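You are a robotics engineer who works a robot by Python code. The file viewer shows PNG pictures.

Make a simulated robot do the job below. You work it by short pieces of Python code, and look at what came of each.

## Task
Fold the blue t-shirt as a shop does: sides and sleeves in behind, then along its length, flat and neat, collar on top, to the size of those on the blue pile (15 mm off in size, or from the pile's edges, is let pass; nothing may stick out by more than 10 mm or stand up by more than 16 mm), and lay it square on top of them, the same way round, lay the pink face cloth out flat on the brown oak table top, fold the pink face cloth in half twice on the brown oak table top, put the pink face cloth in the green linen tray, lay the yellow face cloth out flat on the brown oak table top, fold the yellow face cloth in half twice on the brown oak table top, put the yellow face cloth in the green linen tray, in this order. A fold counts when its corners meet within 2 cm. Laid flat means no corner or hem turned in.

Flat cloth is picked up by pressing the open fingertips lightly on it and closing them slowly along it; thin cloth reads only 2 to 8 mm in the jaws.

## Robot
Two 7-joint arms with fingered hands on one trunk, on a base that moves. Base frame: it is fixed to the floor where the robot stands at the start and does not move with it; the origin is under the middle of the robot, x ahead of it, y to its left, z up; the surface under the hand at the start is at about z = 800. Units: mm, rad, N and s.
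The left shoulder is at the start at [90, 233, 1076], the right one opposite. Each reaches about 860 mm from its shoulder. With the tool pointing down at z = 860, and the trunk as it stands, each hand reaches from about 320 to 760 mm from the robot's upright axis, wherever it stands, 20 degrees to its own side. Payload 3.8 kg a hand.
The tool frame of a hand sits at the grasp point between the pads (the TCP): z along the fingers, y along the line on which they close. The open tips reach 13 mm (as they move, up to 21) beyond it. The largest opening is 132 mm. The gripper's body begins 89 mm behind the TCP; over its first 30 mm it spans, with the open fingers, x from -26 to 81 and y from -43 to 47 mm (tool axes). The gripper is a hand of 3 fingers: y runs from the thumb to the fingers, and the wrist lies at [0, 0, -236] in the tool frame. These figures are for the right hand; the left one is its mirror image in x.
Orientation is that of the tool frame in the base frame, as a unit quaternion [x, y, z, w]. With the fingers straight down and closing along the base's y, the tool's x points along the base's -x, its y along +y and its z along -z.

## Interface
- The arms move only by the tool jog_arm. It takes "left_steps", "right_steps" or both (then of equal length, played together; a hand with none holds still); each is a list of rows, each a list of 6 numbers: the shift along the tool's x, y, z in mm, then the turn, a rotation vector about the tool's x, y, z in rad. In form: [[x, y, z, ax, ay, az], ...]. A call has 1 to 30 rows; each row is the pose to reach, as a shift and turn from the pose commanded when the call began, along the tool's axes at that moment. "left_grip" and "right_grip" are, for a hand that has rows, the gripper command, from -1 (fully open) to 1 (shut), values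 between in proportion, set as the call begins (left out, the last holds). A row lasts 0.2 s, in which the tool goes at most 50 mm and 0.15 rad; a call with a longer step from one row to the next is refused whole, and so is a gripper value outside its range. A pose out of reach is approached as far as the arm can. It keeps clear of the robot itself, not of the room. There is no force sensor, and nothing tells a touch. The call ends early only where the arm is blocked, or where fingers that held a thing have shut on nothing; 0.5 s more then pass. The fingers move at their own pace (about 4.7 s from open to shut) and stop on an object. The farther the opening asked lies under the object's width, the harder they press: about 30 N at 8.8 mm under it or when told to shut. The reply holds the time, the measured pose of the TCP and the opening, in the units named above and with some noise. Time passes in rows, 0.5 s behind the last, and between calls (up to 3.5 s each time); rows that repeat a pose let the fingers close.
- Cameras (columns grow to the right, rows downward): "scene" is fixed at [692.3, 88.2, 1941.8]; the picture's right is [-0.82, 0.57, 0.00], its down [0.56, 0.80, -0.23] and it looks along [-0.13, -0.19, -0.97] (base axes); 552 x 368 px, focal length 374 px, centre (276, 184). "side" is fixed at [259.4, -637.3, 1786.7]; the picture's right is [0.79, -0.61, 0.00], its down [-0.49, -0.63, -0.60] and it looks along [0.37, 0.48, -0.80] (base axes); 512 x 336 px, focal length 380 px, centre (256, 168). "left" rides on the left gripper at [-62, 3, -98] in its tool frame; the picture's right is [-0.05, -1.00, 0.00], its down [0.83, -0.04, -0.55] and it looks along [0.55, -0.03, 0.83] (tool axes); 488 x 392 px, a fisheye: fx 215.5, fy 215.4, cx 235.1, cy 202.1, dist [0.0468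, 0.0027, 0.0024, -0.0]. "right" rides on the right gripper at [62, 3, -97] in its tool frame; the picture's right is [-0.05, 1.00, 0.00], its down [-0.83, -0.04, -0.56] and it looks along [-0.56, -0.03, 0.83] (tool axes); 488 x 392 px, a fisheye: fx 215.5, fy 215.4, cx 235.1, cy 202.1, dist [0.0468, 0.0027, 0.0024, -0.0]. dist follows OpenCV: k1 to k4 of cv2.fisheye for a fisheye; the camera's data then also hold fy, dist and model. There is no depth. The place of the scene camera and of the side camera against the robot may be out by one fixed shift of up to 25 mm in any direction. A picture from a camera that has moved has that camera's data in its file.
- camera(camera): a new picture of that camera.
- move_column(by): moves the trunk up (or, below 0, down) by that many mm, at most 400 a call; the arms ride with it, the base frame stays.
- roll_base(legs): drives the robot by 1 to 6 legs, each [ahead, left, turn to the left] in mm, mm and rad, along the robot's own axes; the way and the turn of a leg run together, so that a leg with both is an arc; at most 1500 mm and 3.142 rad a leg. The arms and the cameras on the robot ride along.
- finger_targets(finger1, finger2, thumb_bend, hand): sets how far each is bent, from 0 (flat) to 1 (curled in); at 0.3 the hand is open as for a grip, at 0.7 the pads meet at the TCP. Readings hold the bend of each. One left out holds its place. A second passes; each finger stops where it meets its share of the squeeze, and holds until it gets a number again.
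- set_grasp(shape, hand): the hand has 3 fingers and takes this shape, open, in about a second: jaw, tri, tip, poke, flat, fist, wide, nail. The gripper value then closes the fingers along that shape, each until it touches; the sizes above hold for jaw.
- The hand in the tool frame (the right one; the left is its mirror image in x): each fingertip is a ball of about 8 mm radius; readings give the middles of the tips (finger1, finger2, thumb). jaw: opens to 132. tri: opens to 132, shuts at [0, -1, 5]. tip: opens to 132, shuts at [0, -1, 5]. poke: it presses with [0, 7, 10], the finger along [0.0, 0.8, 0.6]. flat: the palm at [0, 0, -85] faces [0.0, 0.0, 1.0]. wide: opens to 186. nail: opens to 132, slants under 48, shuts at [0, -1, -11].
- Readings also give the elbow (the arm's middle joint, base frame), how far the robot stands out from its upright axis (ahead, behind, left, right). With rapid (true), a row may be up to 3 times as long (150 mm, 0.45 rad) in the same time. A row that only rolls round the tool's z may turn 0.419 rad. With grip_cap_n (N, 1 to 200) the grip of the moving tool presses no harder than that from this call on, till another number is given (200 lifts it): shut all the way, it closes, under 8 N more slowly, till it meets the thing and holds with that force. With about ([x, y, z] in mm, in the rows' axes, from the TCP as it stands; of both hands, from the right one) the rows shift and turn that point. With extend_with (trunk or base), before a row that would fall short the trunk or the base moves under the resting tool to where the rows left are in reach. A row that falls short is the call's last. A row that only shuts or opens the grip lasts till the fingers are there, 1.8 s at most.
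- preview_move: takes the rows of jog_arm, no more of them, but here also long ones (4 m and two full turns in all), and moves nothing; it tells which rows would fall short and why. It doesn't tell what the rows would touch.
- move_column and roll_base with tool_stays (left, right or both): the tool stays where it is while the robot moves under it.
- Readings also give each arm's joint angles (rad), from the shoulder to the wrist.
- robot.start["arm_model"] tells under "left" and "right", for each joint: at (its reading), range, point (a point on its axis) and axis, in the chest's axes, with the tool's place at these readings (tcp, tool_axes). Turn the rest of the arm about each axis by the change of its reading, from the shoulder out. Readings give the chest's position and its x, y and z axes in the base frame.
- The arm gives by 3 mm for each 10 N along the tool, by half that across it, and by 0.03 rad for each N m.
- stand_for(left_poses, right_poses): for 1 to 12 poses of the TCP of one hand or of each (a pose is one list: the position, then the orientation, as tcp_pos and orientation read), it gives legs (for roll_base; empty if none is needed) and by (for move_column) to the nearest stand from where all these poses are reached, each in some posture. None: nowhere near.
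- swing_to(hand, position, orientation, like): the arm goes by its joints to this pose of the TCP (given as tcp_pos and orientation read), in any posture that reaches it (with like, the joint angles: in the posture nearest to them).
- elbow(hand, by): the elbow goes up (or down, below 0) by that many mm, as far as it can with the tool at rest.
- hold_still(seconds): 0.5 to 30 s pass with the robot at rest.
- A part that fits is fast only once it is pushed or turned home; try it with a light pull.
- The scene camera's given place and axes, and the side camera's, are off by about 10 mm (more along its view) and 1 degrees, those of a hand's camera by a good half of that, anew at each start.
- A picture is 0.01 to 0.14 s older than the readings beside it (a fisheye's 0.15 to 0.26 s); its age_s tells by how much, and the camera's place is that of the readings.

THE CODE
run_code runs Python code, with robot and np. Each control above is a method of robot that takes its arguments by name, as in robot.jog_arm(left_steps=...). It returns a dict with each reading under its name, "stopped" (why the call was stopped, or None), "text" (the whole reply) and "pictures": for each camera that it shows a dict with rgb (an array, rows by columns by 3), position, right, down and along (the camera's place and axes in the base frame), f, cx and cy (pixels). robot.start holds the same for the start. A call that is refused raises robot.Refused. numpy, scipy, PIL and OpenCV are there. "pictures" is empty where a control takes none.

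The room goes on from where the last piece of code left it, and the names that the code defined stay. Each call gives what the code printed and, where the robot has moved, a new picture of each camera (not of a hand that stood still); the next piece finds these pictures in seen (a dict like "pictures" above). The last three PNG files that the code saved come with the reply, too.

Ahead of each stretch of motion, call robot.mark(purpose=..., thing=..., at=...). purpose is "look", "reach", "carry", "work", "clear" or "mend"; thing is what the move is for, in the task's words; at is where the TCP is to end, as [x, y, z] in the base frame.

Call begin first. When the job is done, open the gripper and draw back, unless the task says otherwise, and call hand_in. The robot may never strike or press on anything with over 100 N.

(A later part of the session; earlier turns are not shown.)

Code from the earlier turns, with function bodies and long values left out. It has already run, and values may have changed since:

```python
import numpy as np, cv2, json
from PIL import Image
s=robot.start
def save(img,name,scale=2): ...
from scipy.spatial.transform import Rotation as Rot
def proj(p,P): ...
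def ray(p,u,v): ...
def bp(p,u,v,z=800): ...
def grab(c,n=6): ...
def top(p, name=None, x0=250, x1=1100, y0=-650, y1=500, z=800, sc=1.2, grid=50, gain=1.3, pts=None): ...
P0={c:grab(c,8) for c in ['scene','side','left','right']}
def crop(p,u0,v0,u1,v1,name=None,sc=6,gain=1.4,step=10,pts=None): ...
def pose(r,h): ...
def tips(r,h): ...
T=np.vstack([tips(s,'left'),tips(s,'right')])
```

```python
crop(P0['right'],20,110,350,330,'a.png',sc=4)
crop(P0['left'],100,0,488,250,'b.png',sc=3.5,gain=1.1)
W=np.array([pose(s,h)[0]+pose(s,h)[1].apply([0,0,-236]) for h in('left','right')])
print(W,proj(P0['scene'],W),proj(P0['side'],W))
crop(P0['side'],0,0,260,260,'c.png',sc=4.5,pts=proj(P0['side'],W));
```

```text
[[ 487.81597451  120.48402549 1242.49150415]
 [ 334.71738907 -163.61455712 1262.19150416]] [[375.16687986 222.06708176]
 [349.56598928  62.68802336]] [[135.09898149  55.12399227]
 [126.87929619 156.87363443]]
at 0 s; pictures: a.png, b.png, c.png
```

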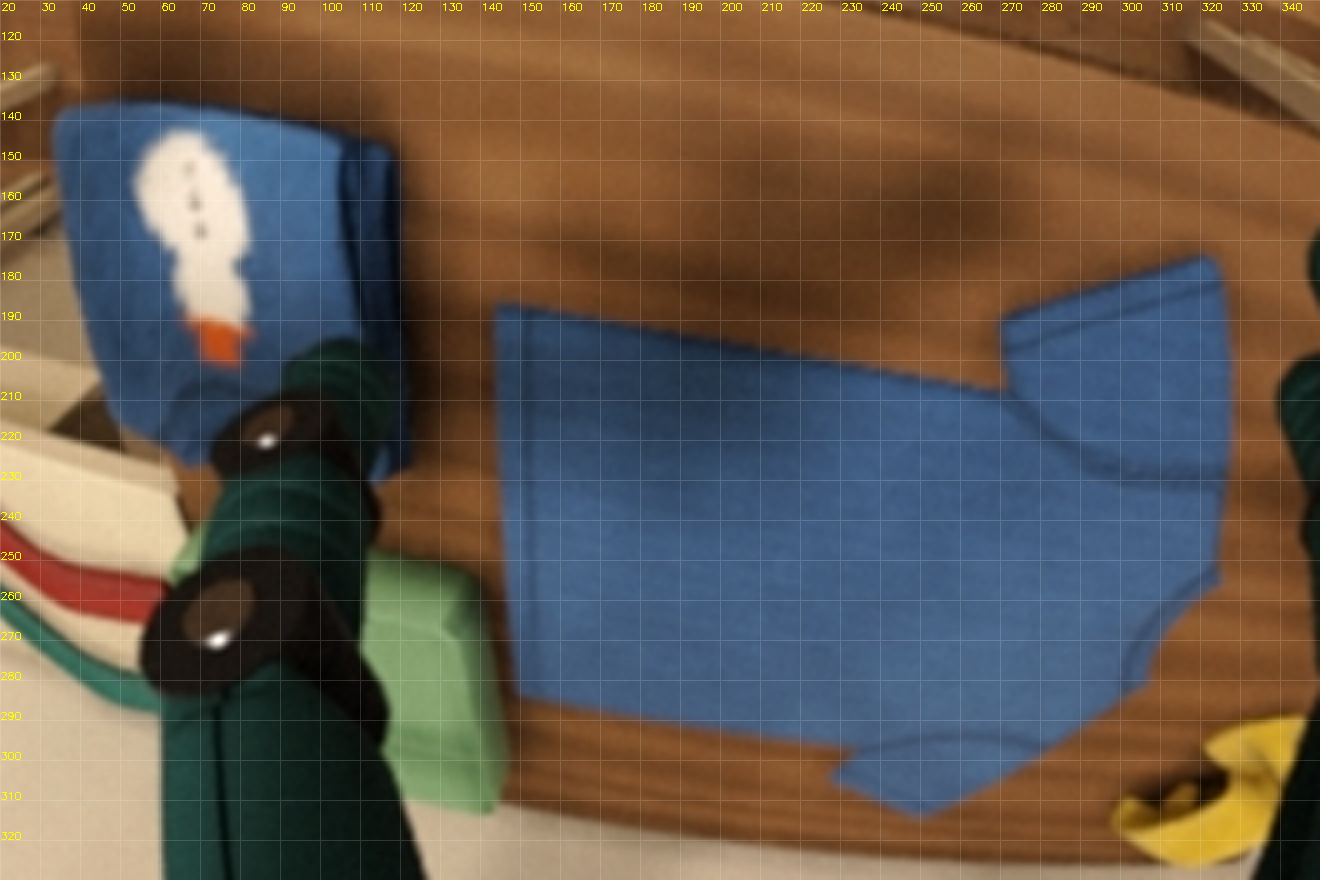

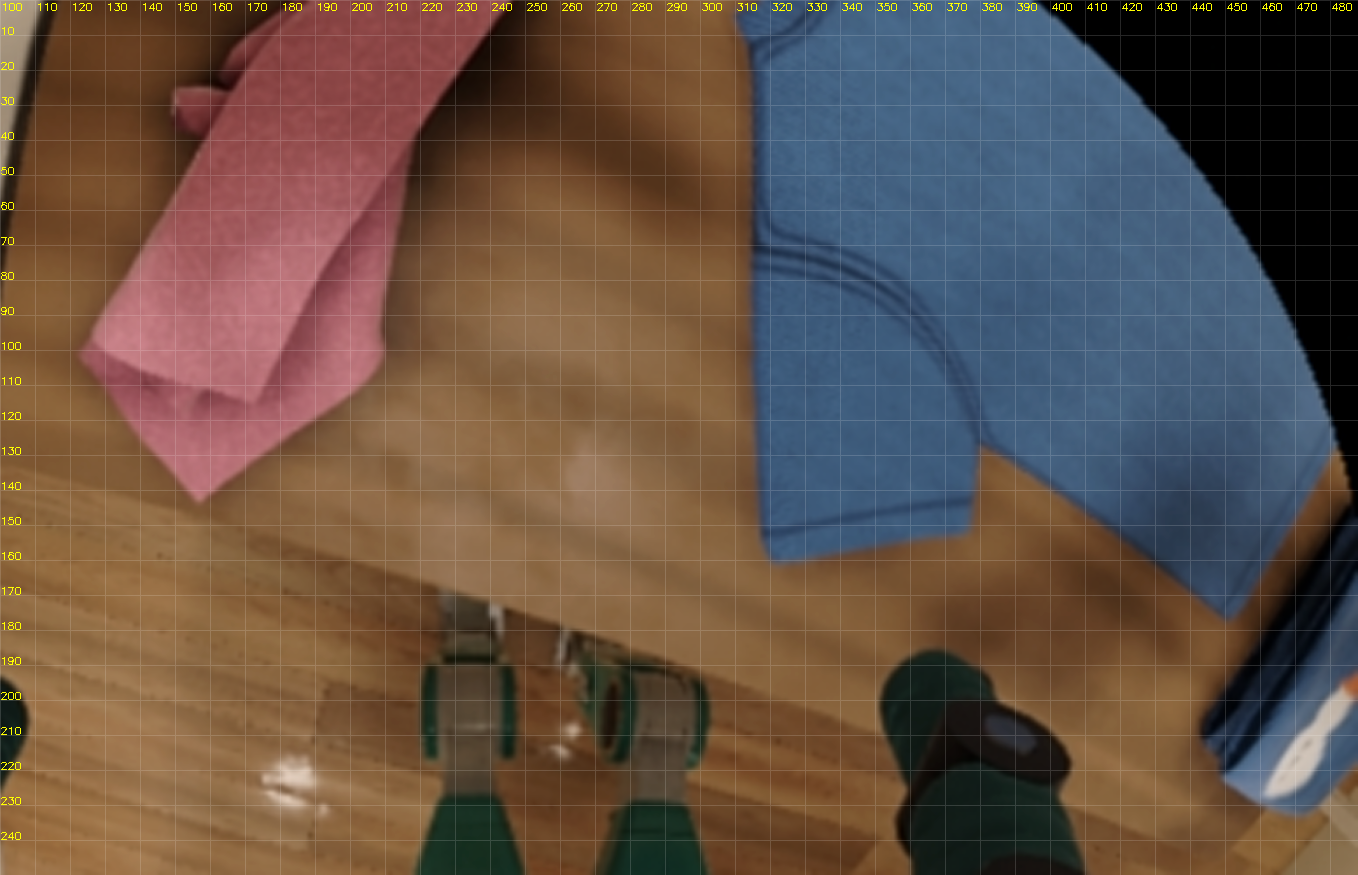

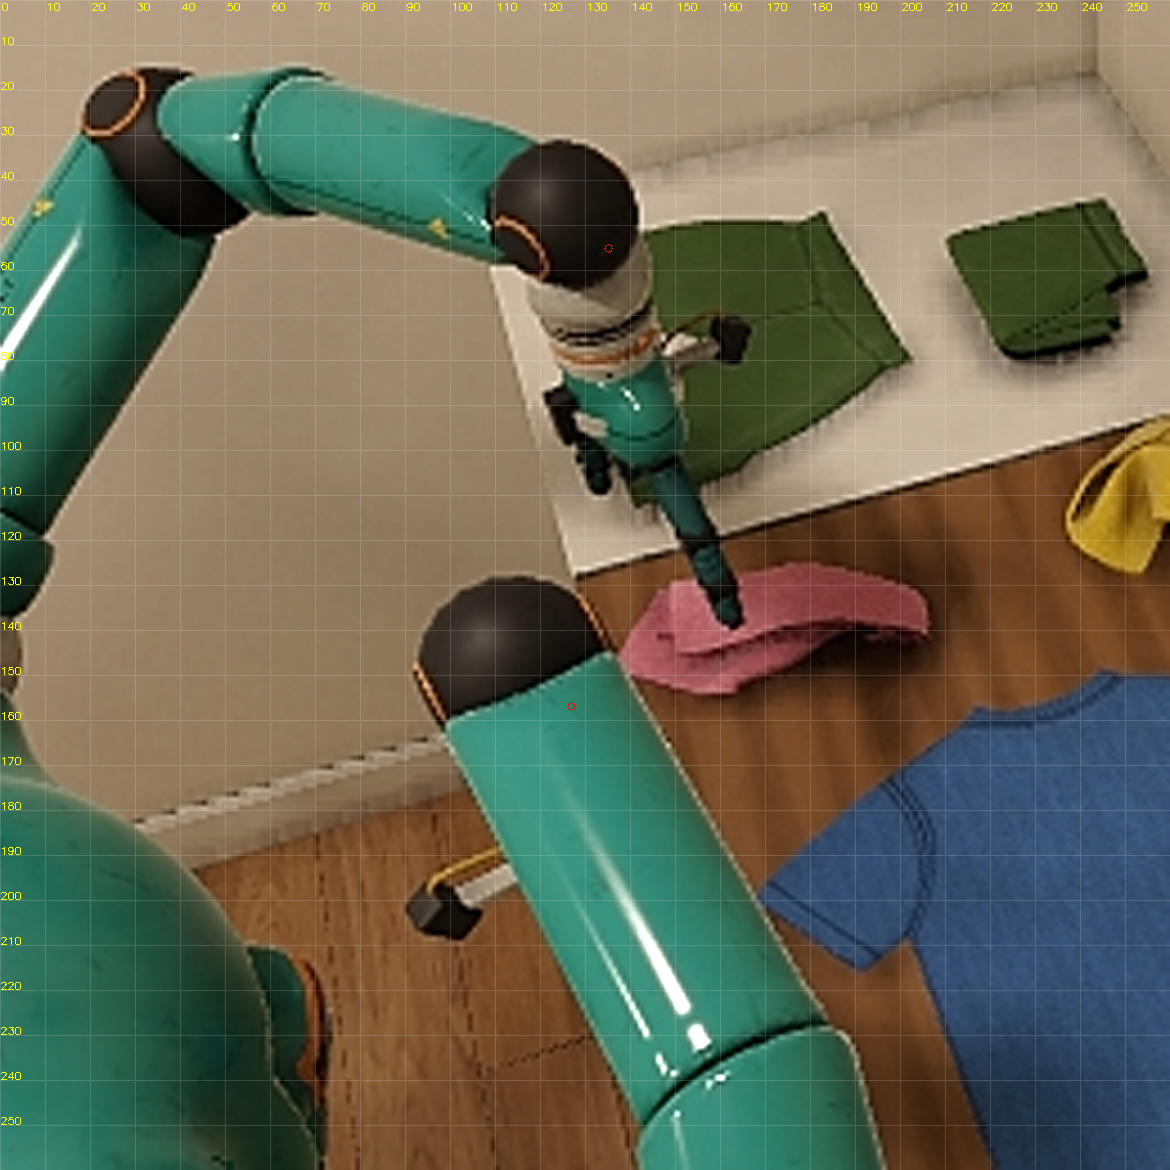

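```python
from scipy.optimize import least_squares
def corr(p,c,X):
    q=dict(p); d=X[c]
    A=np.array([p['right'],p['down'],p['along']]).T
    U,_,Vt=np.linalg.svd(A); A=U@Vt
    q['position']=p['position']+A@d[:3]
    B=A@Rot.from_rotvec(d[3:]).as_matrix()
    q['right'],q['down'],q['along']=B.T
    return q
OBS=[] # (cam, picture meta, point name or xyz, uv, sigma)
def meta(p): return {k:v for k,v in p.items() if k!='rgb'}
def add(c,p,d,sig=0.6):
    for n,uv in d.items(): OBS.append((c,meta(p),n,np.array(uv,float),sig))
add('scene',P0['scene'],dict(hemN=(268.6,112.8),hemF=(177.4,141),apN=(293,179.6),slN=(302.6,171.4),suN=(327.6,191.2),coN=(280.4,243.2),coF=(247.4,254.6),suF=(175.4,242),slF=(184.8,210),apF=(197.6,210.8),_b1=(263.8,70.2),_b2=(268,68.6),_b3=(272.2,67.2),_hat=(247.4,74.4)))
add('side',P0['side'],dict(hemN=(228.4,278.2),apN=(202,208.4),slN=(192,216),suN=(167.6,199),coN=(217,156.8),coF=(245,148.6),suF=(309.4,153.6),slF=(307,177.8),apF=(294.4,178.4),_hat=(254,318.3),_b1=(232.3,329)))
add('right',P0['right'],dict(hemN=(143.8,185.5),hemF=(149,283.8),apN=(271.8,208),slN=(269.8,189.5),suN=(324.3,173),coN=(325.5,255.8),coF=(307,281.5),suF=(251,314.8),slF=(227.3,304.5),apF=(233.3,296.8),_b3=(67.3,152),_b2=(68.8,160.8),_b1=(70,168),_hat=(74.5,195.5)),0.7)
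add('left',P0['left'],dict(hemN=(451.1,177.7),apN=(380,126.9),slN=(377.1,152.3),suN=(318.3,161.1)),0.8)
def addk(c,p,P,uv,sig): OBS.append((c,meta(p),np.array(P,float),np.array(uv,float),sig))
addk('scene',P0['scene'],W[0],(382.4,219.4),1.3);addk('scene',P0['scene'],W[1],(356.6,52.6),1.3)
addk('side',P0['side'],W[0],(125.8,47.8),1.3);addk('side',P0['side'],W[1],(114,149),1.5)
addk('scene',P0['scene'],T[2],(334.4,206),1.5);addk('scene',P0['scene'],T[5],(318.6,83),1.5);addk('scene',P0['scene'],T[4],(349.4,130),1.5);addk('scene',P0['scene'],T[3],(356.4,125.6),1.5)
addk('side',P0['side'],T[2],(162.4,136.7),1.5);addk('side',P0['side'],T[1],(133,106.7),1.5)
CAMS=['scene','side','left','right']
def solve(z0=801,zs=10,verbose=True):
    names=sorted({o[2] for o in OBS if isinstance(o[2],str)})
    init=[]
    for n in names:
        o=[o for o in OBS if isinstance(o[2],str) and o[2]==n][0]
        q=bp(o[1],*o[3],z=800); init+=list(q if n[0]=='_' else q[:2])
    def unpack(x):
        X={c:x[6*i:6*i+6]*[1,1,1,.001,.001,.001] for i,c in enumerate(CAMS)}; z=x[24]; k=25; Pn={}
        for n in names:
            if n[0]=='_': Pn[n]=x[k:k+3];k+=3
            else: Pn[n]=np.array([x[k],x[k+1],z]);k+=2
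        return X,z,Pn
    def res(x):
        X,z,Pn=unpack(x); r=[]
        for c,p,n,uv,sg in OBS:
            r+=list((proj(corr(p,c,X),Pn[n] if isinstance(n,str) else n)-uv)/sg)
        for c in CAMS:
            sp,sr=(15,0.015) if c in('scene','side') else (4,0.008)
            r+=list(X[c][:3]/sp)+list(X[c][3:]/sr)
        r.append((z-z0)/zs); return np.array(r)
    o=least_squares(res,np.r_[np.zeros(24),z0,init])
    X,z,Pn=unpack(o.x)
    if verbose:
        cov=np.linalg.inv(o.jac.T@o.jac)
        print('cost',o.cost,len(o.fun),'z',z,np.sqrt(cov[24,24]))
        for c in CAMS: print(c,X[c].round(3))
        for ob,r in zip(OBS,o.fun[:2*len(OBS)].reshape(-1,2)):
            if np.abs(r).max()>1.5: print(ob[0],ob[2],r.round(1))
    return X,z,Pn
np.set_printoptions(suppress=True,precision=1,linewidth=150)
np.set_printoptions(precision=3)
CX,ZT,Pn=solve()
for n,v in Pn.items(): print(n,v.round(1))
d=Pn['hemF']-Pn['hemN']; print(np.degrees(np.arctan2(d[1],d[0])),np.linalg.norm(d))
```

```text
cost 22.14132450965661 131 z 806.4946279938395 3.653800561330024
scene [-15.035   4.738  26.025  -0.009   0.014  -0.008]
side [24.234  6.471  2.182 -0.008 -0.003 -0.005]
left [ 4.331 -0.03   6.126 -0.    -0.007 -0.003]
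right [2.562 1.69  1.232 0.004 0.004 0.006]
_b1 [ 372.6 -439.   837.3]
_b2 [ 360.3 -434.1  839.3]
_b3 [ 345.5 -432.   837.5]
_hat [ 425.5 -451.9  841.5]
apF [ 786.2 -183.7  806.5]
apN [497.8 -98.8 806.5]
coF [735.7   8.2 806.5]
coN [639.9  35.8 806.5]
hemF [ 722.5 -403.7  806.5]
hemN [ 436.4 -322.4  806.5]
slF [ 818.6 -205.4  806.5]
slN [ 458.4 -104.5  806.5]
suF [ 890.  -139.1  806.5]
suN [430.8  -8.7 806.5]
-15.864570623712394 297.4188686265406
at 0 s; pictures: none, as the robot has not moved
```

```python
TH=np.radians(-15.9)
EU=np.array([np.cos(TH),np.sin(TH),0]); EV=np.array([-np.sin(TH),np.cos(TH),0]); EZ=np.array([0,0,1.])
RT=Rot.from_rotvec([0,0,TH])
def t2b(q): return RT.apply(np.asarray(q,float).reshape(-1,3)).reshape(np.shape(q))
def b2t(q): return RT.inv().apply(np.asarray(q,float).reshape(-1,3)).reshape(np.shape(q))
def C(c,p): return corr(p,c,CX)
def topt(p,name=None,u0=330,u1=1000,v0=-500,v1=500,z=None,sc=1.4,grid=50,gain=1.3,pts=None,lines=None):
    z=ZT if z is None else z
    H=int((u1-u0)*sc); W=int((v1-v0)*sc)
    X,Y=np.meshgrid(u1-np.arange(H)/sc,v1-np.arange(W)/sc,indexing='ij')
    uv=proj(p,t2b(np.stack([X,Y,np.full_like(X,z)],-1))).astype(np.float32)
    im=cv2.remap(p['rgb'],uv[...,0]-0.5,uv[...,1]-0.5,cv2.INTER_CUBIC)
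    im=np.clip(im.astype(float)*gain,0,255).astype(np.uint8)
    f=lambda q:(int(round((v1-q[1])*sc)),int(round((u1-q[0])*sc)))
    if grid:
        o=im.copy()
        us=range(int(np.ceil(u0/grid)*grid),int(u1)+1,grid); vs=range(int(np.ceil(v0/grid)*grid),int(v1)+1,grid)
        for x in us: cv2.line(o,f((x,v0)),f((x,v1)),(255,255,255),1)
        for y in vs: cv2.line(o,f((u0,y)),f((u1,y)),(255,255,255),1)
        im=cv2.addWeighted(im,0.82,o,0.18,0)
        for x in us: cv2.putText(im,str(x),(2,f((x,0))[1]-2),0,0.4,(255,255,0),1)
        for y in vs: cv2.putText(im,str(y),(f((0,y))[0]+2,12),0,0.4,(255,255,0),1)
    if pts is not None:
        for q in pts: cv2.circle(im,f(q),4,(255,0,0),1)
    if lines is not None:
        for L in lines:
            for a,b in zip(L[:-1],L[1:]): cv2.line(im,f(a),f(b),(255,60,60),1)
    if name: Image.fromarray(im).save(name)
    return im
for n,v in Pn.items(): print(n,b2t(v).round(1))
topt(C('scene',P0['scene']),'a.png')
a=[topt(C(c,P0[c]),None,330,620,-500,-200,z=838,sc=2.4,grid=20,gain=1.6) for c in['scene','right','side','left']]
Image.fromarray(np.vstack([np.hstack(a[:2]),np.hstack(a[2:])])).save('b.png')
```

```text
_b1 [ 478.6 -320.1  837.3]
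_b2 [ 465.4 -318.8  839.3]
_b3 [ 450.6 -320.8  837.5]
_hat [ 533.  -318.   841.5]
apF [806.4  38.7 806.5]
apN [505.8  41.4 806.5]
coF [705.3 209.5 806.5]
coN [605.6 209.7 806.5]
hemF [ 805.4 -190.3  806.5]
hemN [ 508.  -190.5  806.5]
slF [843.5  26.8 806.5]
slN [469.5  25.  806.5]
suF [894.  110.1 806.5]
suN [416.7 109.7 806.5]
at 0 s; pictures: a.png, b.png
```

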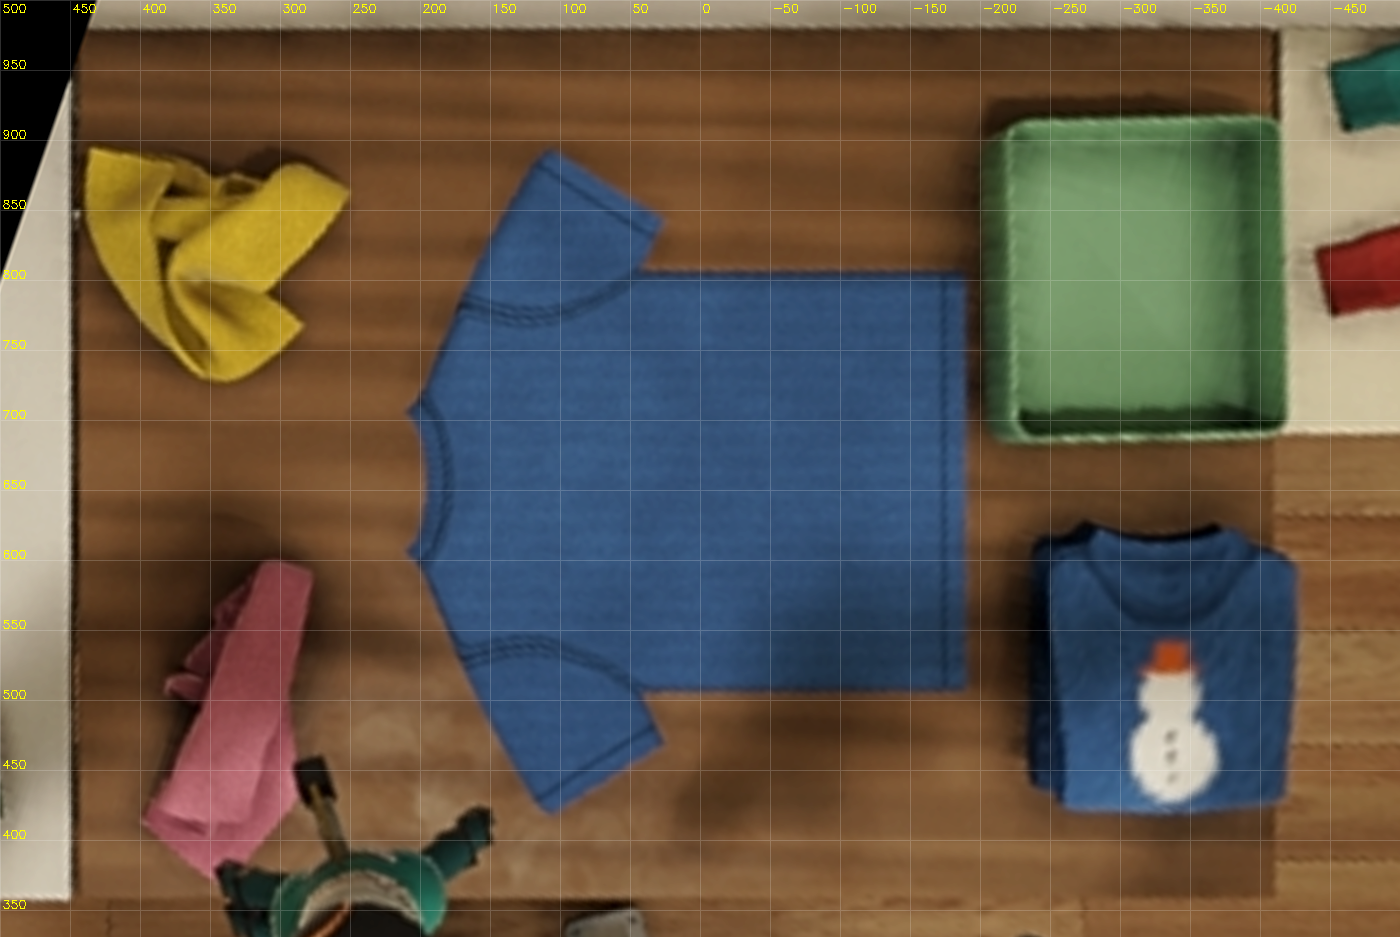

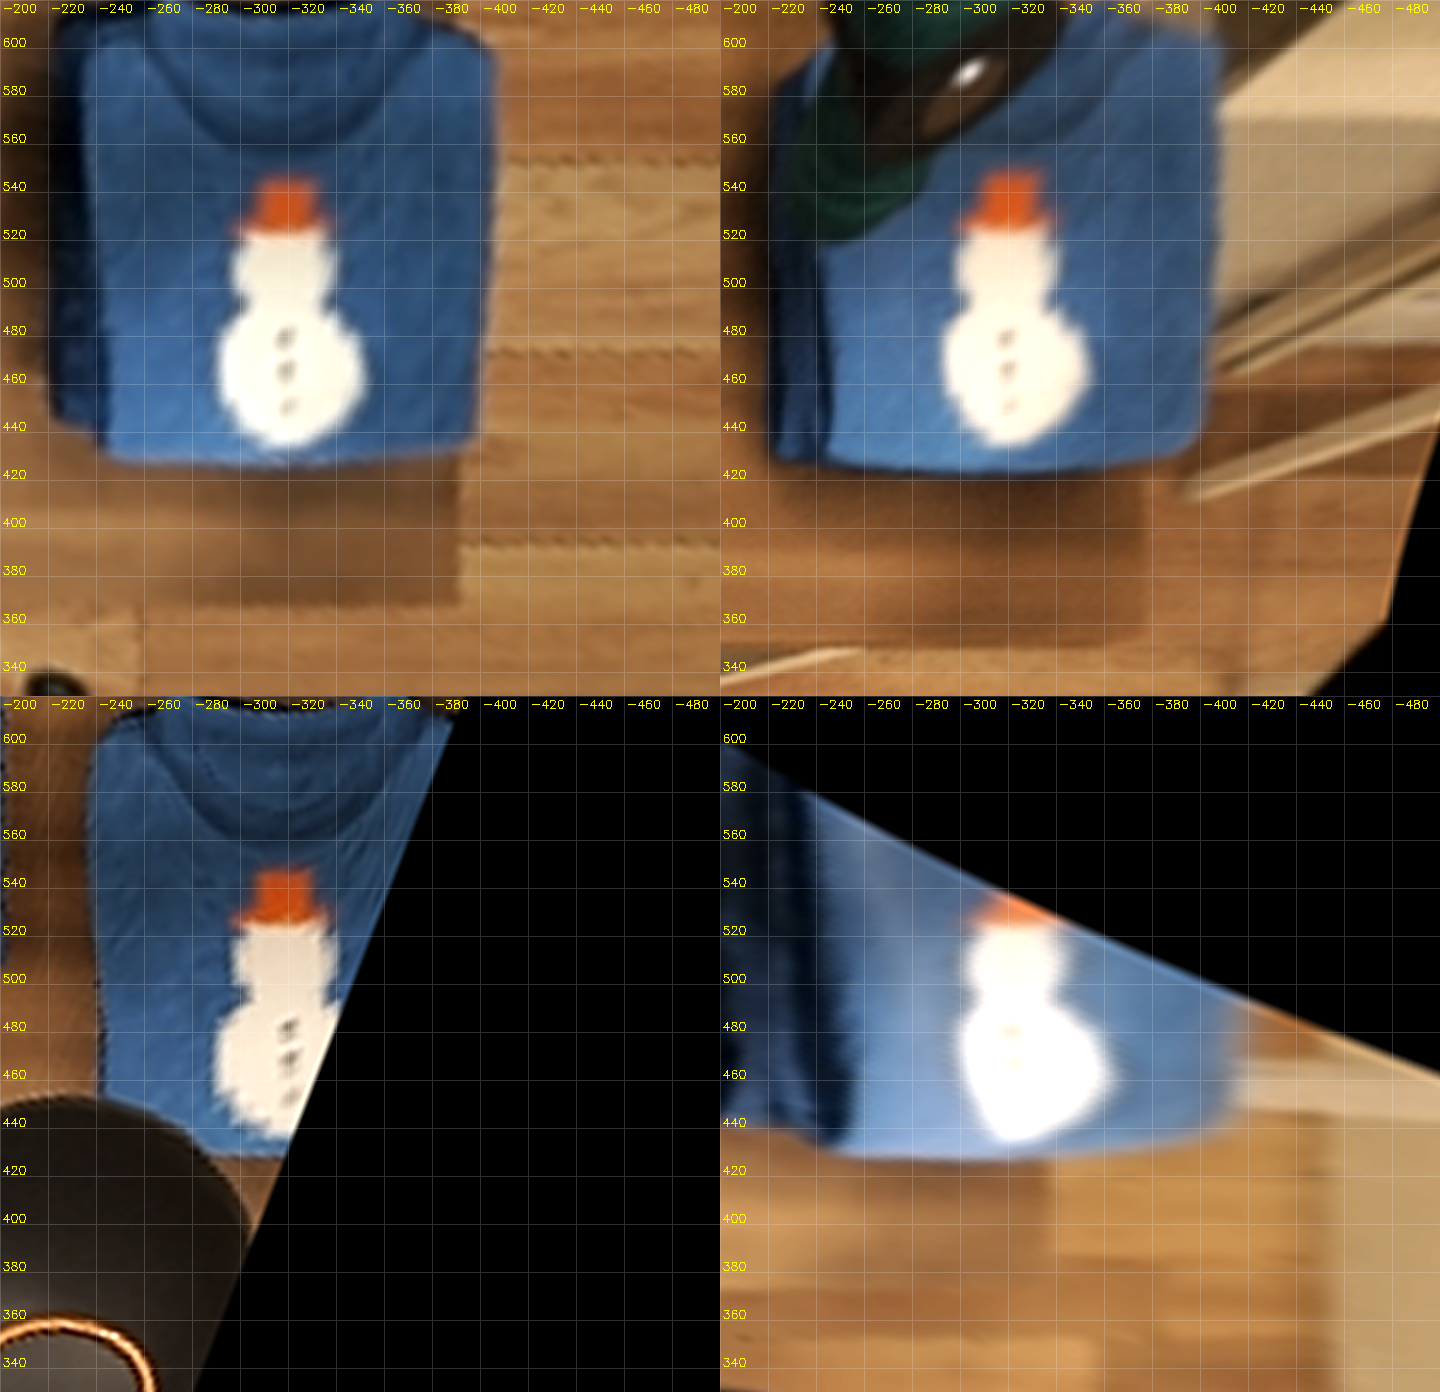

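```python
def ori(yaw,tilt=0,tdir=0):
    # yaw: direction (deg, table axes) of the tool's y; tilt: fingers lean toward direction tdir
    a=np.radians(yaw); y=np.array([np.cos(a),np.sin(a),0]); z=np.array([0,0,-1.]); x=np.cross(y,z)
    R=Rot.from_matrix(np.array([x,y,z]).T)
    d=np.array([np.cos(np.radians(tdir)),np.sin(np.radians(tdir)),0])
    return RT*Rot.from_rotvec(np.cross(z,d)*np.radians(tilt))*R
def PZ(q,R): return [float(a) for a in t2b(q)]+[float(a) for a in R.as_quat()]
for yaw in (0,180):
    L=[PZ([425,100,820],ori(yaw)),PZ([720,100,830],ori(yaw))]; Rr=[PZ([515,-165,820],ori(yaw)),PZ([640,-165,830],ori(yaw))]
    print(robot.stand_for(left_poses=L,right_poses=Rr)['text'])
    L+=[PZ([875,100,820],ori(yaw))]; Rr+=[PZ([800,-165,820],ori(yaw))]
    print(robot.stand_for(left_poses=L,right_poses=Rr)['text'])
c=C('scene',P0['scene'])
print(bp(c,341,165,20),bp(c,363,197,20))
for z in(850,900,950,1000,1064): print(z,bp(c,394,105,z),bp(c,410,130,z))
crop(P0['scene'],320,0,552,240,'a.png',sc=5,gain=1.6)
crop(P0['left'],100,150,400,392,'b.png',sc=4,gain=1.6);
```

```text
legs: [[150.0, 0.0, 0.0], [0.0, 0.0, -0.262]]
by: -100.0
legs: None
by: None
legs: [[150.0, 0.0, 0.0], [0.0, 0.0, -0.262]]
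by: -100.0
legs: None
by: None
[  96.561 -146.648   20.   ] [105.523  55.402  20.   ]
850 [ 112.175 -108.962  850.   ] [123.012 -17.467 850.   ]
900 [ 139.943 -100.164  900.   ] [150.272 -12.963 900.   ]
950 [167.712 -91.367 950.   ] [177.532  -8.46  950.   ]
1000 [ 195.48  -82.57 1000.  ] [ 204.791   -3.957 1000.   ]
1064 [ 231.024  -71.309 1064.   ] [ 239.684    1.807 1064.   ]
at 0 s; pictures: scene, side, a.png, b.png
```

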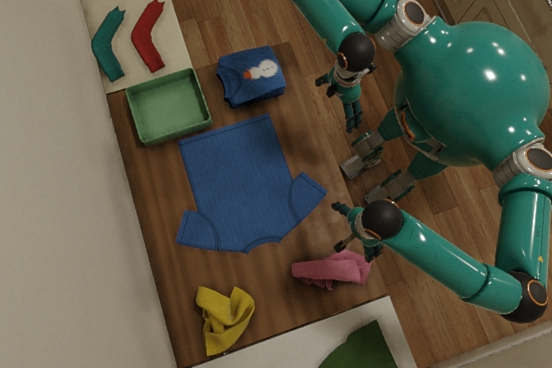

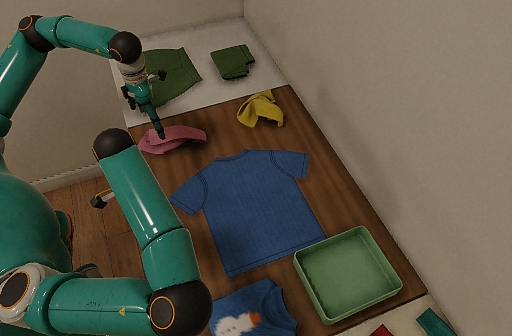

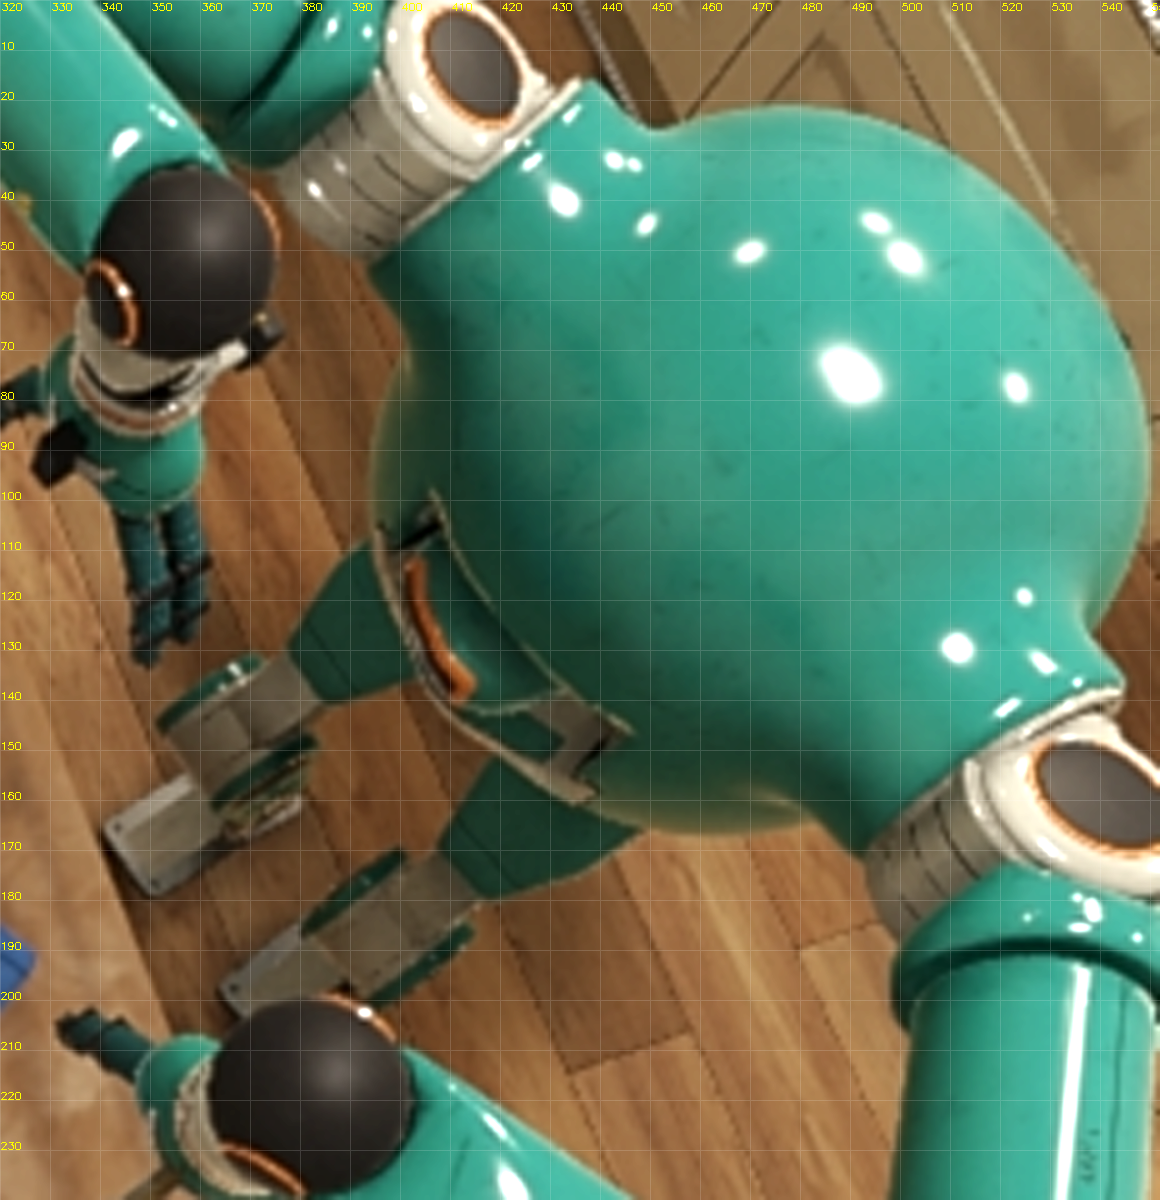

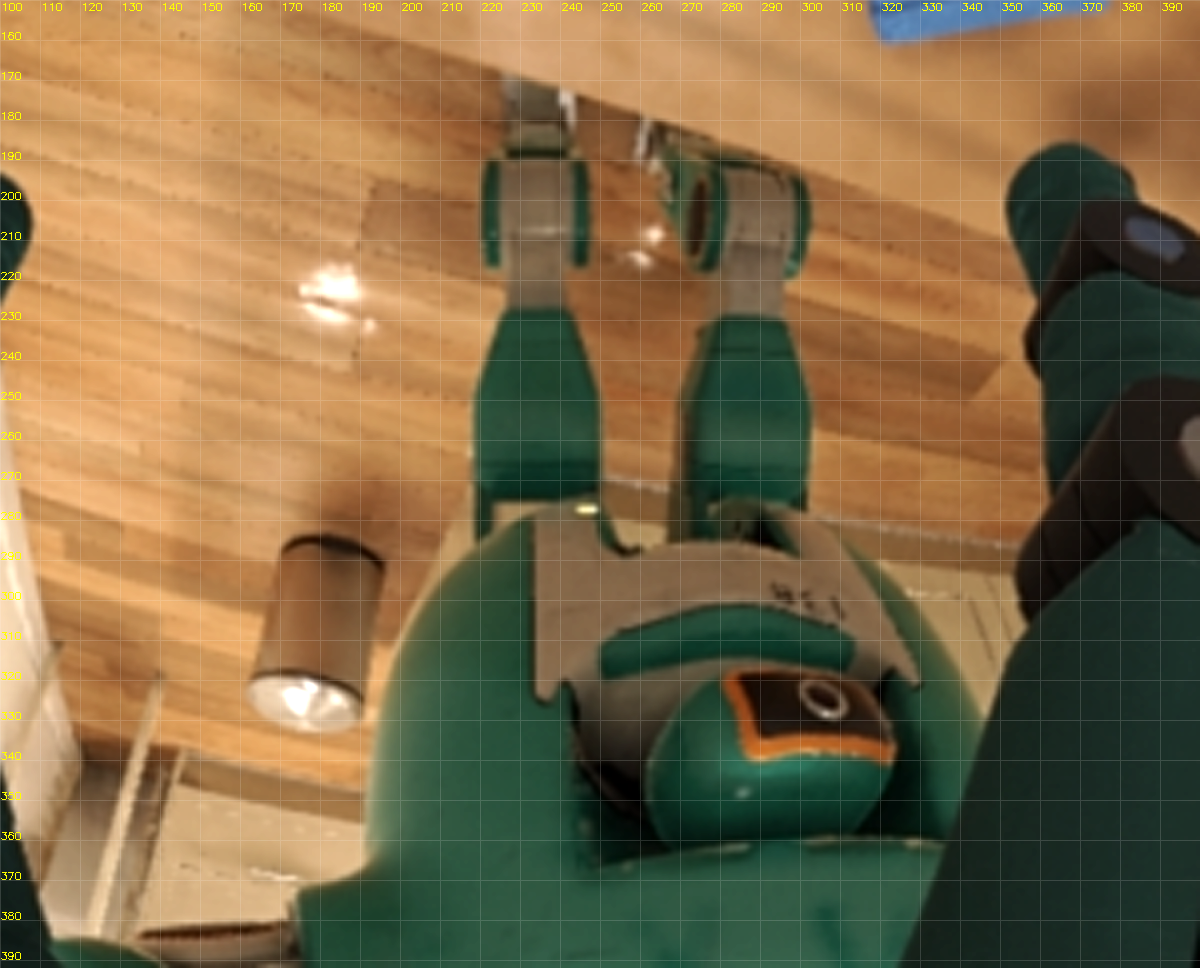

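```python
AM=s['arm_model']
def fk(h,q):
    m=AM[h]; Rm=np.eye(3); t=np.zeros(3); pts=[]; axs=[]
    for i in range(7):
        p=np.array(m['point'][i]); a=np.array(m['axis'][i]); a=a/np.linalg.norm(a)
        pts.append(Rm@p+t); axs.append(Rm@a)
        Ri=Rot.from_rotvec(a*(q[i]-m['at'][i])).as_matrix()
        t=Rm@(p-Ri@p)+t; Rm=Rm@Ri
    return Rm@np.array(m['tcp'])+t, Rm@np.array(m['tool_axes']).T, np.array(pts), np.array(axs)
m=AM['left']; pp=np.array(m['point'])
print(np.linalg.norm(pp[3]-pp[1]),np.linalg.norm(pp[5]-pp[3]))
def sf(L=None,R=None):
    kw={}
    if L: kw['left_poses']=L
    if R: kw['right_poses']=R
    r=robot.stand_for(**kw); return r['text'].replace('\n',' ')
for u in (760,800,830,860,880):
    print(u,'L',sf(L=[PZ([u,100,820],ori(0))]))
    print(u,'LR',sf(L=[PZ([u,100,820],ori(0))],R=[PZ([800,-165,820],ori(0))]))
    print(u,'LR t',sf(L=[PZ([u,100,820],ori(90,25,0))],R=[PZ([800,-165,820],ori(90,25,0))]))
```

```text
323.8146537758908 299.08976913294777
760 L legs: [[225.0, -150.0, 0.0]] by: 0.0
760 LR legs: [[225.0, -150.0, 0.0]] by: 0.0
760 LR t legs: [[150.0, -75.0, 0.0]] by: 0.0
800 L legs: [[225.0, -75.0, 0.0], [0.0, 0.0, -0.262]] by: 0.0
800 LR legs: [[225.0, -75.0, 0.0], [0.0, 0.0, -0.262]] by: 0.0
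800 LR t legs: [[150.0, -150.0, 0.0]] by: 0.0
830 L legs: [[225.0, -150.0, 0.0], [0.0, 0.0, -0.262]] by: 0.0
830 LR legs: [[225.0, -150.0, 0.0], [0.0, 0.0, -0.262]] by: 0.0
830 LR t legs: [[225.0, -75.0, 0.0]] by: 0.0
860 L legs: [[225.0, -75.0, 0.0], [0.0, 0.0, -0.524]] by: 0.0
860 LR legs: [[225.0, -150.0, 0.0], [0.0, 0.0, -0.262]] by: 0.0
860 LR t legs: [[225.0, -150.0, 0.0]] by: 0.0
880 L legs: [[225.0, -150.0, 0.0], [0.0, 0.0, -0.524]] by: 0.0
880 LR legs: [[225.0, -150.0, 0.0], [0.0, 0.0, -0.262]] by: 0.0
880 LR t legs: [[225.0, -75.0, 0.0], [0.0, 0.0, -0.262]] by: 0.0
at 0 s; pictures: scene, side
```

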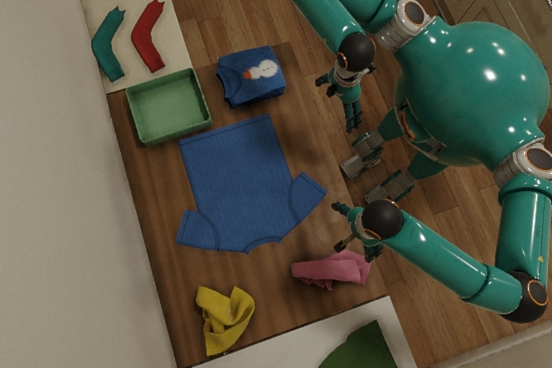

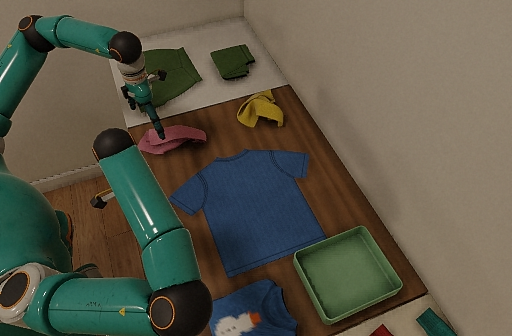

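```python
from scipy.spatial.transform import Slerp
from scipy.interpolate import PchipInterpolator, CubicSpline
np.set_printoptions(precision=1,suppress=True)
CMD={}; LAST=dict(s)
def sync(r,hs=('left','right')):
    for h in hs: CMD[h]=pose(r,h)
sync(s)
def yawof(R):
    y=b2t(R.apply([0,1,0])); return np.degrees(np.arctan2(y[1],y[0]))
def rep(r,j=False):
    global LAST
    LAST=r
    if r.get('stopped'): print('STOPPED',r['stopped'])
    for h in('left','right'):
        t,R=pose(r,h); f=np.array(r[h+'_fingertips'])
        print(h,'uvz',b2t(t),'err',b2t(t-CMD[h][0]),'rot err %.3f'%(R*CMD[h][1].inv()).magnitude(),'yaw %.1f'%yawof(R),'w',r[h+'_grip_width'],'tips y',f[:,1],'z',f[:,2])
        if j: print('   q',np.round(r[h+'_joint angles'],2).tolist(),'elbow',b2t(np.array(r[h+'_elbow'])))
    b=r['robot x, y, heading']
    print('t',r['t'],'base',b2t([b[0],b[1],0])[:2],'head %.1f'%np.degrees(b[2]-TH),'chest',b2t(r['chest position']))
def rows_of(h,poses):
    t0,R0=CMD[h]
    return [[float(a) for a in np.r_[R0.inv().apply(t-t0),(R0.inv()*R).as_rotvec()]] for t,R in poses]
def G(w): return float(np.clip(1-w/66.,-1,1))
def play(L=None,R=None,wl=None,wr=None,quiet=False,**kw):
    # L,R: lists of (table-frame position, rotation), one for each row
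    n=len(L if L is not None else R); r=None
    for k in range(0,n,30):
        a=dict(kw); ends={}
        for h,Ps,w in(('left',L,wl),('right',R,wr)):
            if Ps is None: continue
            Q=[(t2b(p),q) for p,q in Ps[k:k+30]]
            a[h+'_steps']=rows_of(h,Q); ends[h]=Q[-1]
            if w is not None and k==0: a[h+'_grip']=G(w)
        r=robot.jog_arm(**a); CMD.update(ends)
        if r.get('stopped'):
            print(r['text']); break
    if not quiet: rep(r)
    else:
        global LAST; LAST=r
    return r
def cur(h): return b2t(CMD[h][0]),CMD[h][1]
def ease(n,k=1.0):
    x=np.arange(1,n+1)/n; return (1-k)*x+k*(x-np.sin(2*np.pi*x)/(2*np.pi))
def path(h,wps,n,k=0.6,ts=None):
    # smooth path through waypoints [(pos,R or None)], n rows
    p0,R0=cur(h) if isinstance(h,str) else h
    Pp=[p0]; Rs=[R0]
    for p,R in wps: Pp.append(np.array(p,float)); Rs.append(Rs[-1] if R is None else R)
    Pp=np.array(Pp)
    if ts is None:
        d=[max(np.linalg.norm(Pp[i+1]-Pp[i]),300*(Rs[i+1]*Rs[i].inv()).magnitude(),1e-3) for i in range(len(Pp)-1)]
        ts=np.r_[0,np.cumsum(d)]
    ts=np.array(ts,float); ts=ts/ts[-1]
    x=np.clip(ease(n,k),0,1)
    f=PchipInterpolator(ts,Pp); sl=Slerp(ts,Rot.concatenate(Rs))
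    return [(f(a),sl(a)) for a in x]
def steps(h,Ps):
    Q=[cur(h)]+Ps
    return max(np.linalg.norm(a[0]-b[0]) for a,b in zip(Q[:-1],Q[1:])),max((a[1]*b[1].inv()).magnitude() for a,b in zip(Q[:-1],Q[1:]))
def prev(L=None,R=None):
    a={}
    for h,Ps in(('left',L),('right',R)):
        if Ps is not None: a[h+'_steps']=rows_of(h,[(t2b(p),q) for p,q in Ps[:30]])
    print(robot.preview_move(**a)['text'])
def mark(pu,th,q): robot.mark(purpose=pu,thing=th,at=[float(a) for a in t2b(q)])
def goto_base(u,v,head=0,**kw):
    b=LAST['robot x, y, heading']; d=Rot.from_rotvec([0,0,-b[2]]).apply(t2b([u,v,0])-[b[0],b[1],0])[:2]
    th=TH+np.radians(head)-b[2]
    if abs(th)>1e-4:
        A=np.array([[np.sin(th),-(1-np.cos(th))],[1-np.cos(th),np.sin(th)]])/th; d=np.linalg.solve(A,d)
    r=robot.roll_base(legs=[[float(d[0]),float(d[1]),float(th)]],**kw); sync(r); rep(r,True); return r
mark('reach','blue t-shirt',[445,100,860])
r=goto_base(95,-35)
L=path('left',[([470,100,900],ori(175)),([446,102,858],ori(180))],19)
R=path('right',[([520,-168,900],ori(175)),([526,-168,858],ori(180))],19)
print(steps('left',L),steps('right',R)); prev(L,R)
```

```text
left uvz [ 586.6   86.5 1006.2] err [0. 0. 0.] rot err 0.000 yaw 90.2 w 131.9 tips y [ 73.6  74.5 -75.8] z [5.1 4.5 4.1]
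   q [2.31, 1.09, -1.34, 1.74, -1.19, 1.71, -0.38] elbow [ 452.1  347.  1191.9]
right uvz [ 433.6 -198.  1025.9] err [0. 0. 0.] rot err 0.000 yaw 90.2 w 131.9 tips y [ 73.5  74.6 -74.5] z [5.3 4.6 4.2]
   q [2.37, 1.39, -1.18, 2.27, 2.2, -1.69, -0.08] elbow [ 386.8 -488.7 1207.9]
t 1.7 base [102.5 -35.9] head 0.2 chest [ 143.8  -35.6 1063.9]
(np.float64(18.726152680825777), 0.1380523836355789) (np.float64(16.69584587231403), 0.13637409504554102)
every row is in reach
left fingertips at the last pose, as now bent (base frame): [[389.0, 8.0, 853.0], [382.0, -15.0, 853.0], [529.0, -44.0, 854.0]]
right fingertips at the last pose, as now bent (base frame): [[385.0, -296.0, 853.0], [392.0, -273.0, 853.0], [532.0, -326.0, 854.0]]
at 2 s; pictures: scene, right, left, side
```

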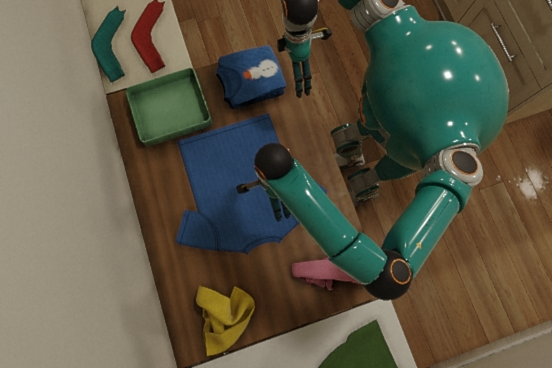

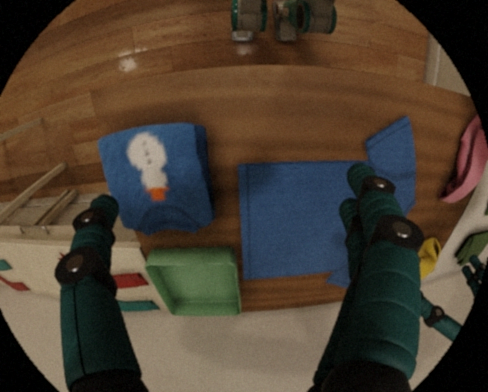

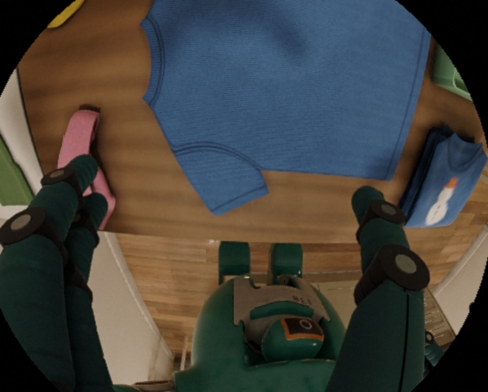

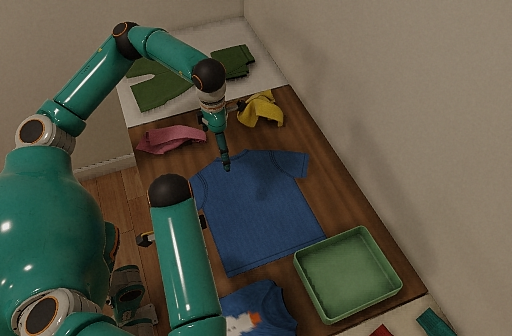

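```python
P1={c:grab(c,6) for c in CAMS}; S1=dict(LAST)
r=play(L,R,wl=34,wr=28); rep(r,True)
P2={c:grab(c,6) for c in CAMS}; S2=dict(LAST)
def pp(c,p): 
    q=proj(C(c,p),np.array(list(Pn.values()))); return q
crop(P1['left'],100,0,488,250,'a.png',sc=3.5,gain=1.2,pts=pp('left',P1['left']))
crop(P1['right'],80,100,440,330,'b.png',sc=4,gain=1.5,pts=pp('right',P1['right']))
Image.fromarray(np.hstack([crop(P2[c],60,40,420,392,None,sc=2.2,gain=1.4,step=20,pts=pp(c,P2[c])) for c in('left','right')])).save('c.png')
```

```text
left uvz [446.2 101.8 858.5] err [ 0.2 -0.2  0.5] rot err 0.006 yaw 179.6 w 32.7 tips y [ 25.5  24.4 -26.5] z [5.3 5.  5.7]
right uvz [ 526.1 -167.6  858.1] err [0.1 0.4 0.1] rot err 0.003 yaw 179.9 w 27.9 tips y [ 21.7  21.8 -22.8] z [5.1 5.2 3.8]
t 5.8 base [102.8 -36. ] head 0.2 chest [ 143.6  -35.3 1064.1]
left uvz [446.2 101.8 858.5] err [ 0.2 -0.2  0.5] rot err 0.006 yaw 179.6 w 32.7 tips y [ 25.5  24.4 -26.5] z [5.3 5.  5.7]
   q [2.23, 1.24, -1.61, 2.42, -1.42, 1.3, 1.62] elbow [ 431.3  391.  1169.9]
right uvz [ 526.1 -167.6  858.1] err [0.1 0.4 0.1] rot err 0.003 yaw 179.9 w 27.9 tips y [ 21.7  21.8 -22.8] z [5.1 5.2 3.8]
   q [1.9, 1.14, -1.23, 2.13, 1.66, -1.56, -1.72] elbow [ 452.7 -457.7 1096.1]
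t 5.8 base [102.8 -36. ] head 0.2 chest [ 143.6  -35.3 1064.1]
at 6 s; pictures: scene, right, left, side, a.png, b.png, c.png
```

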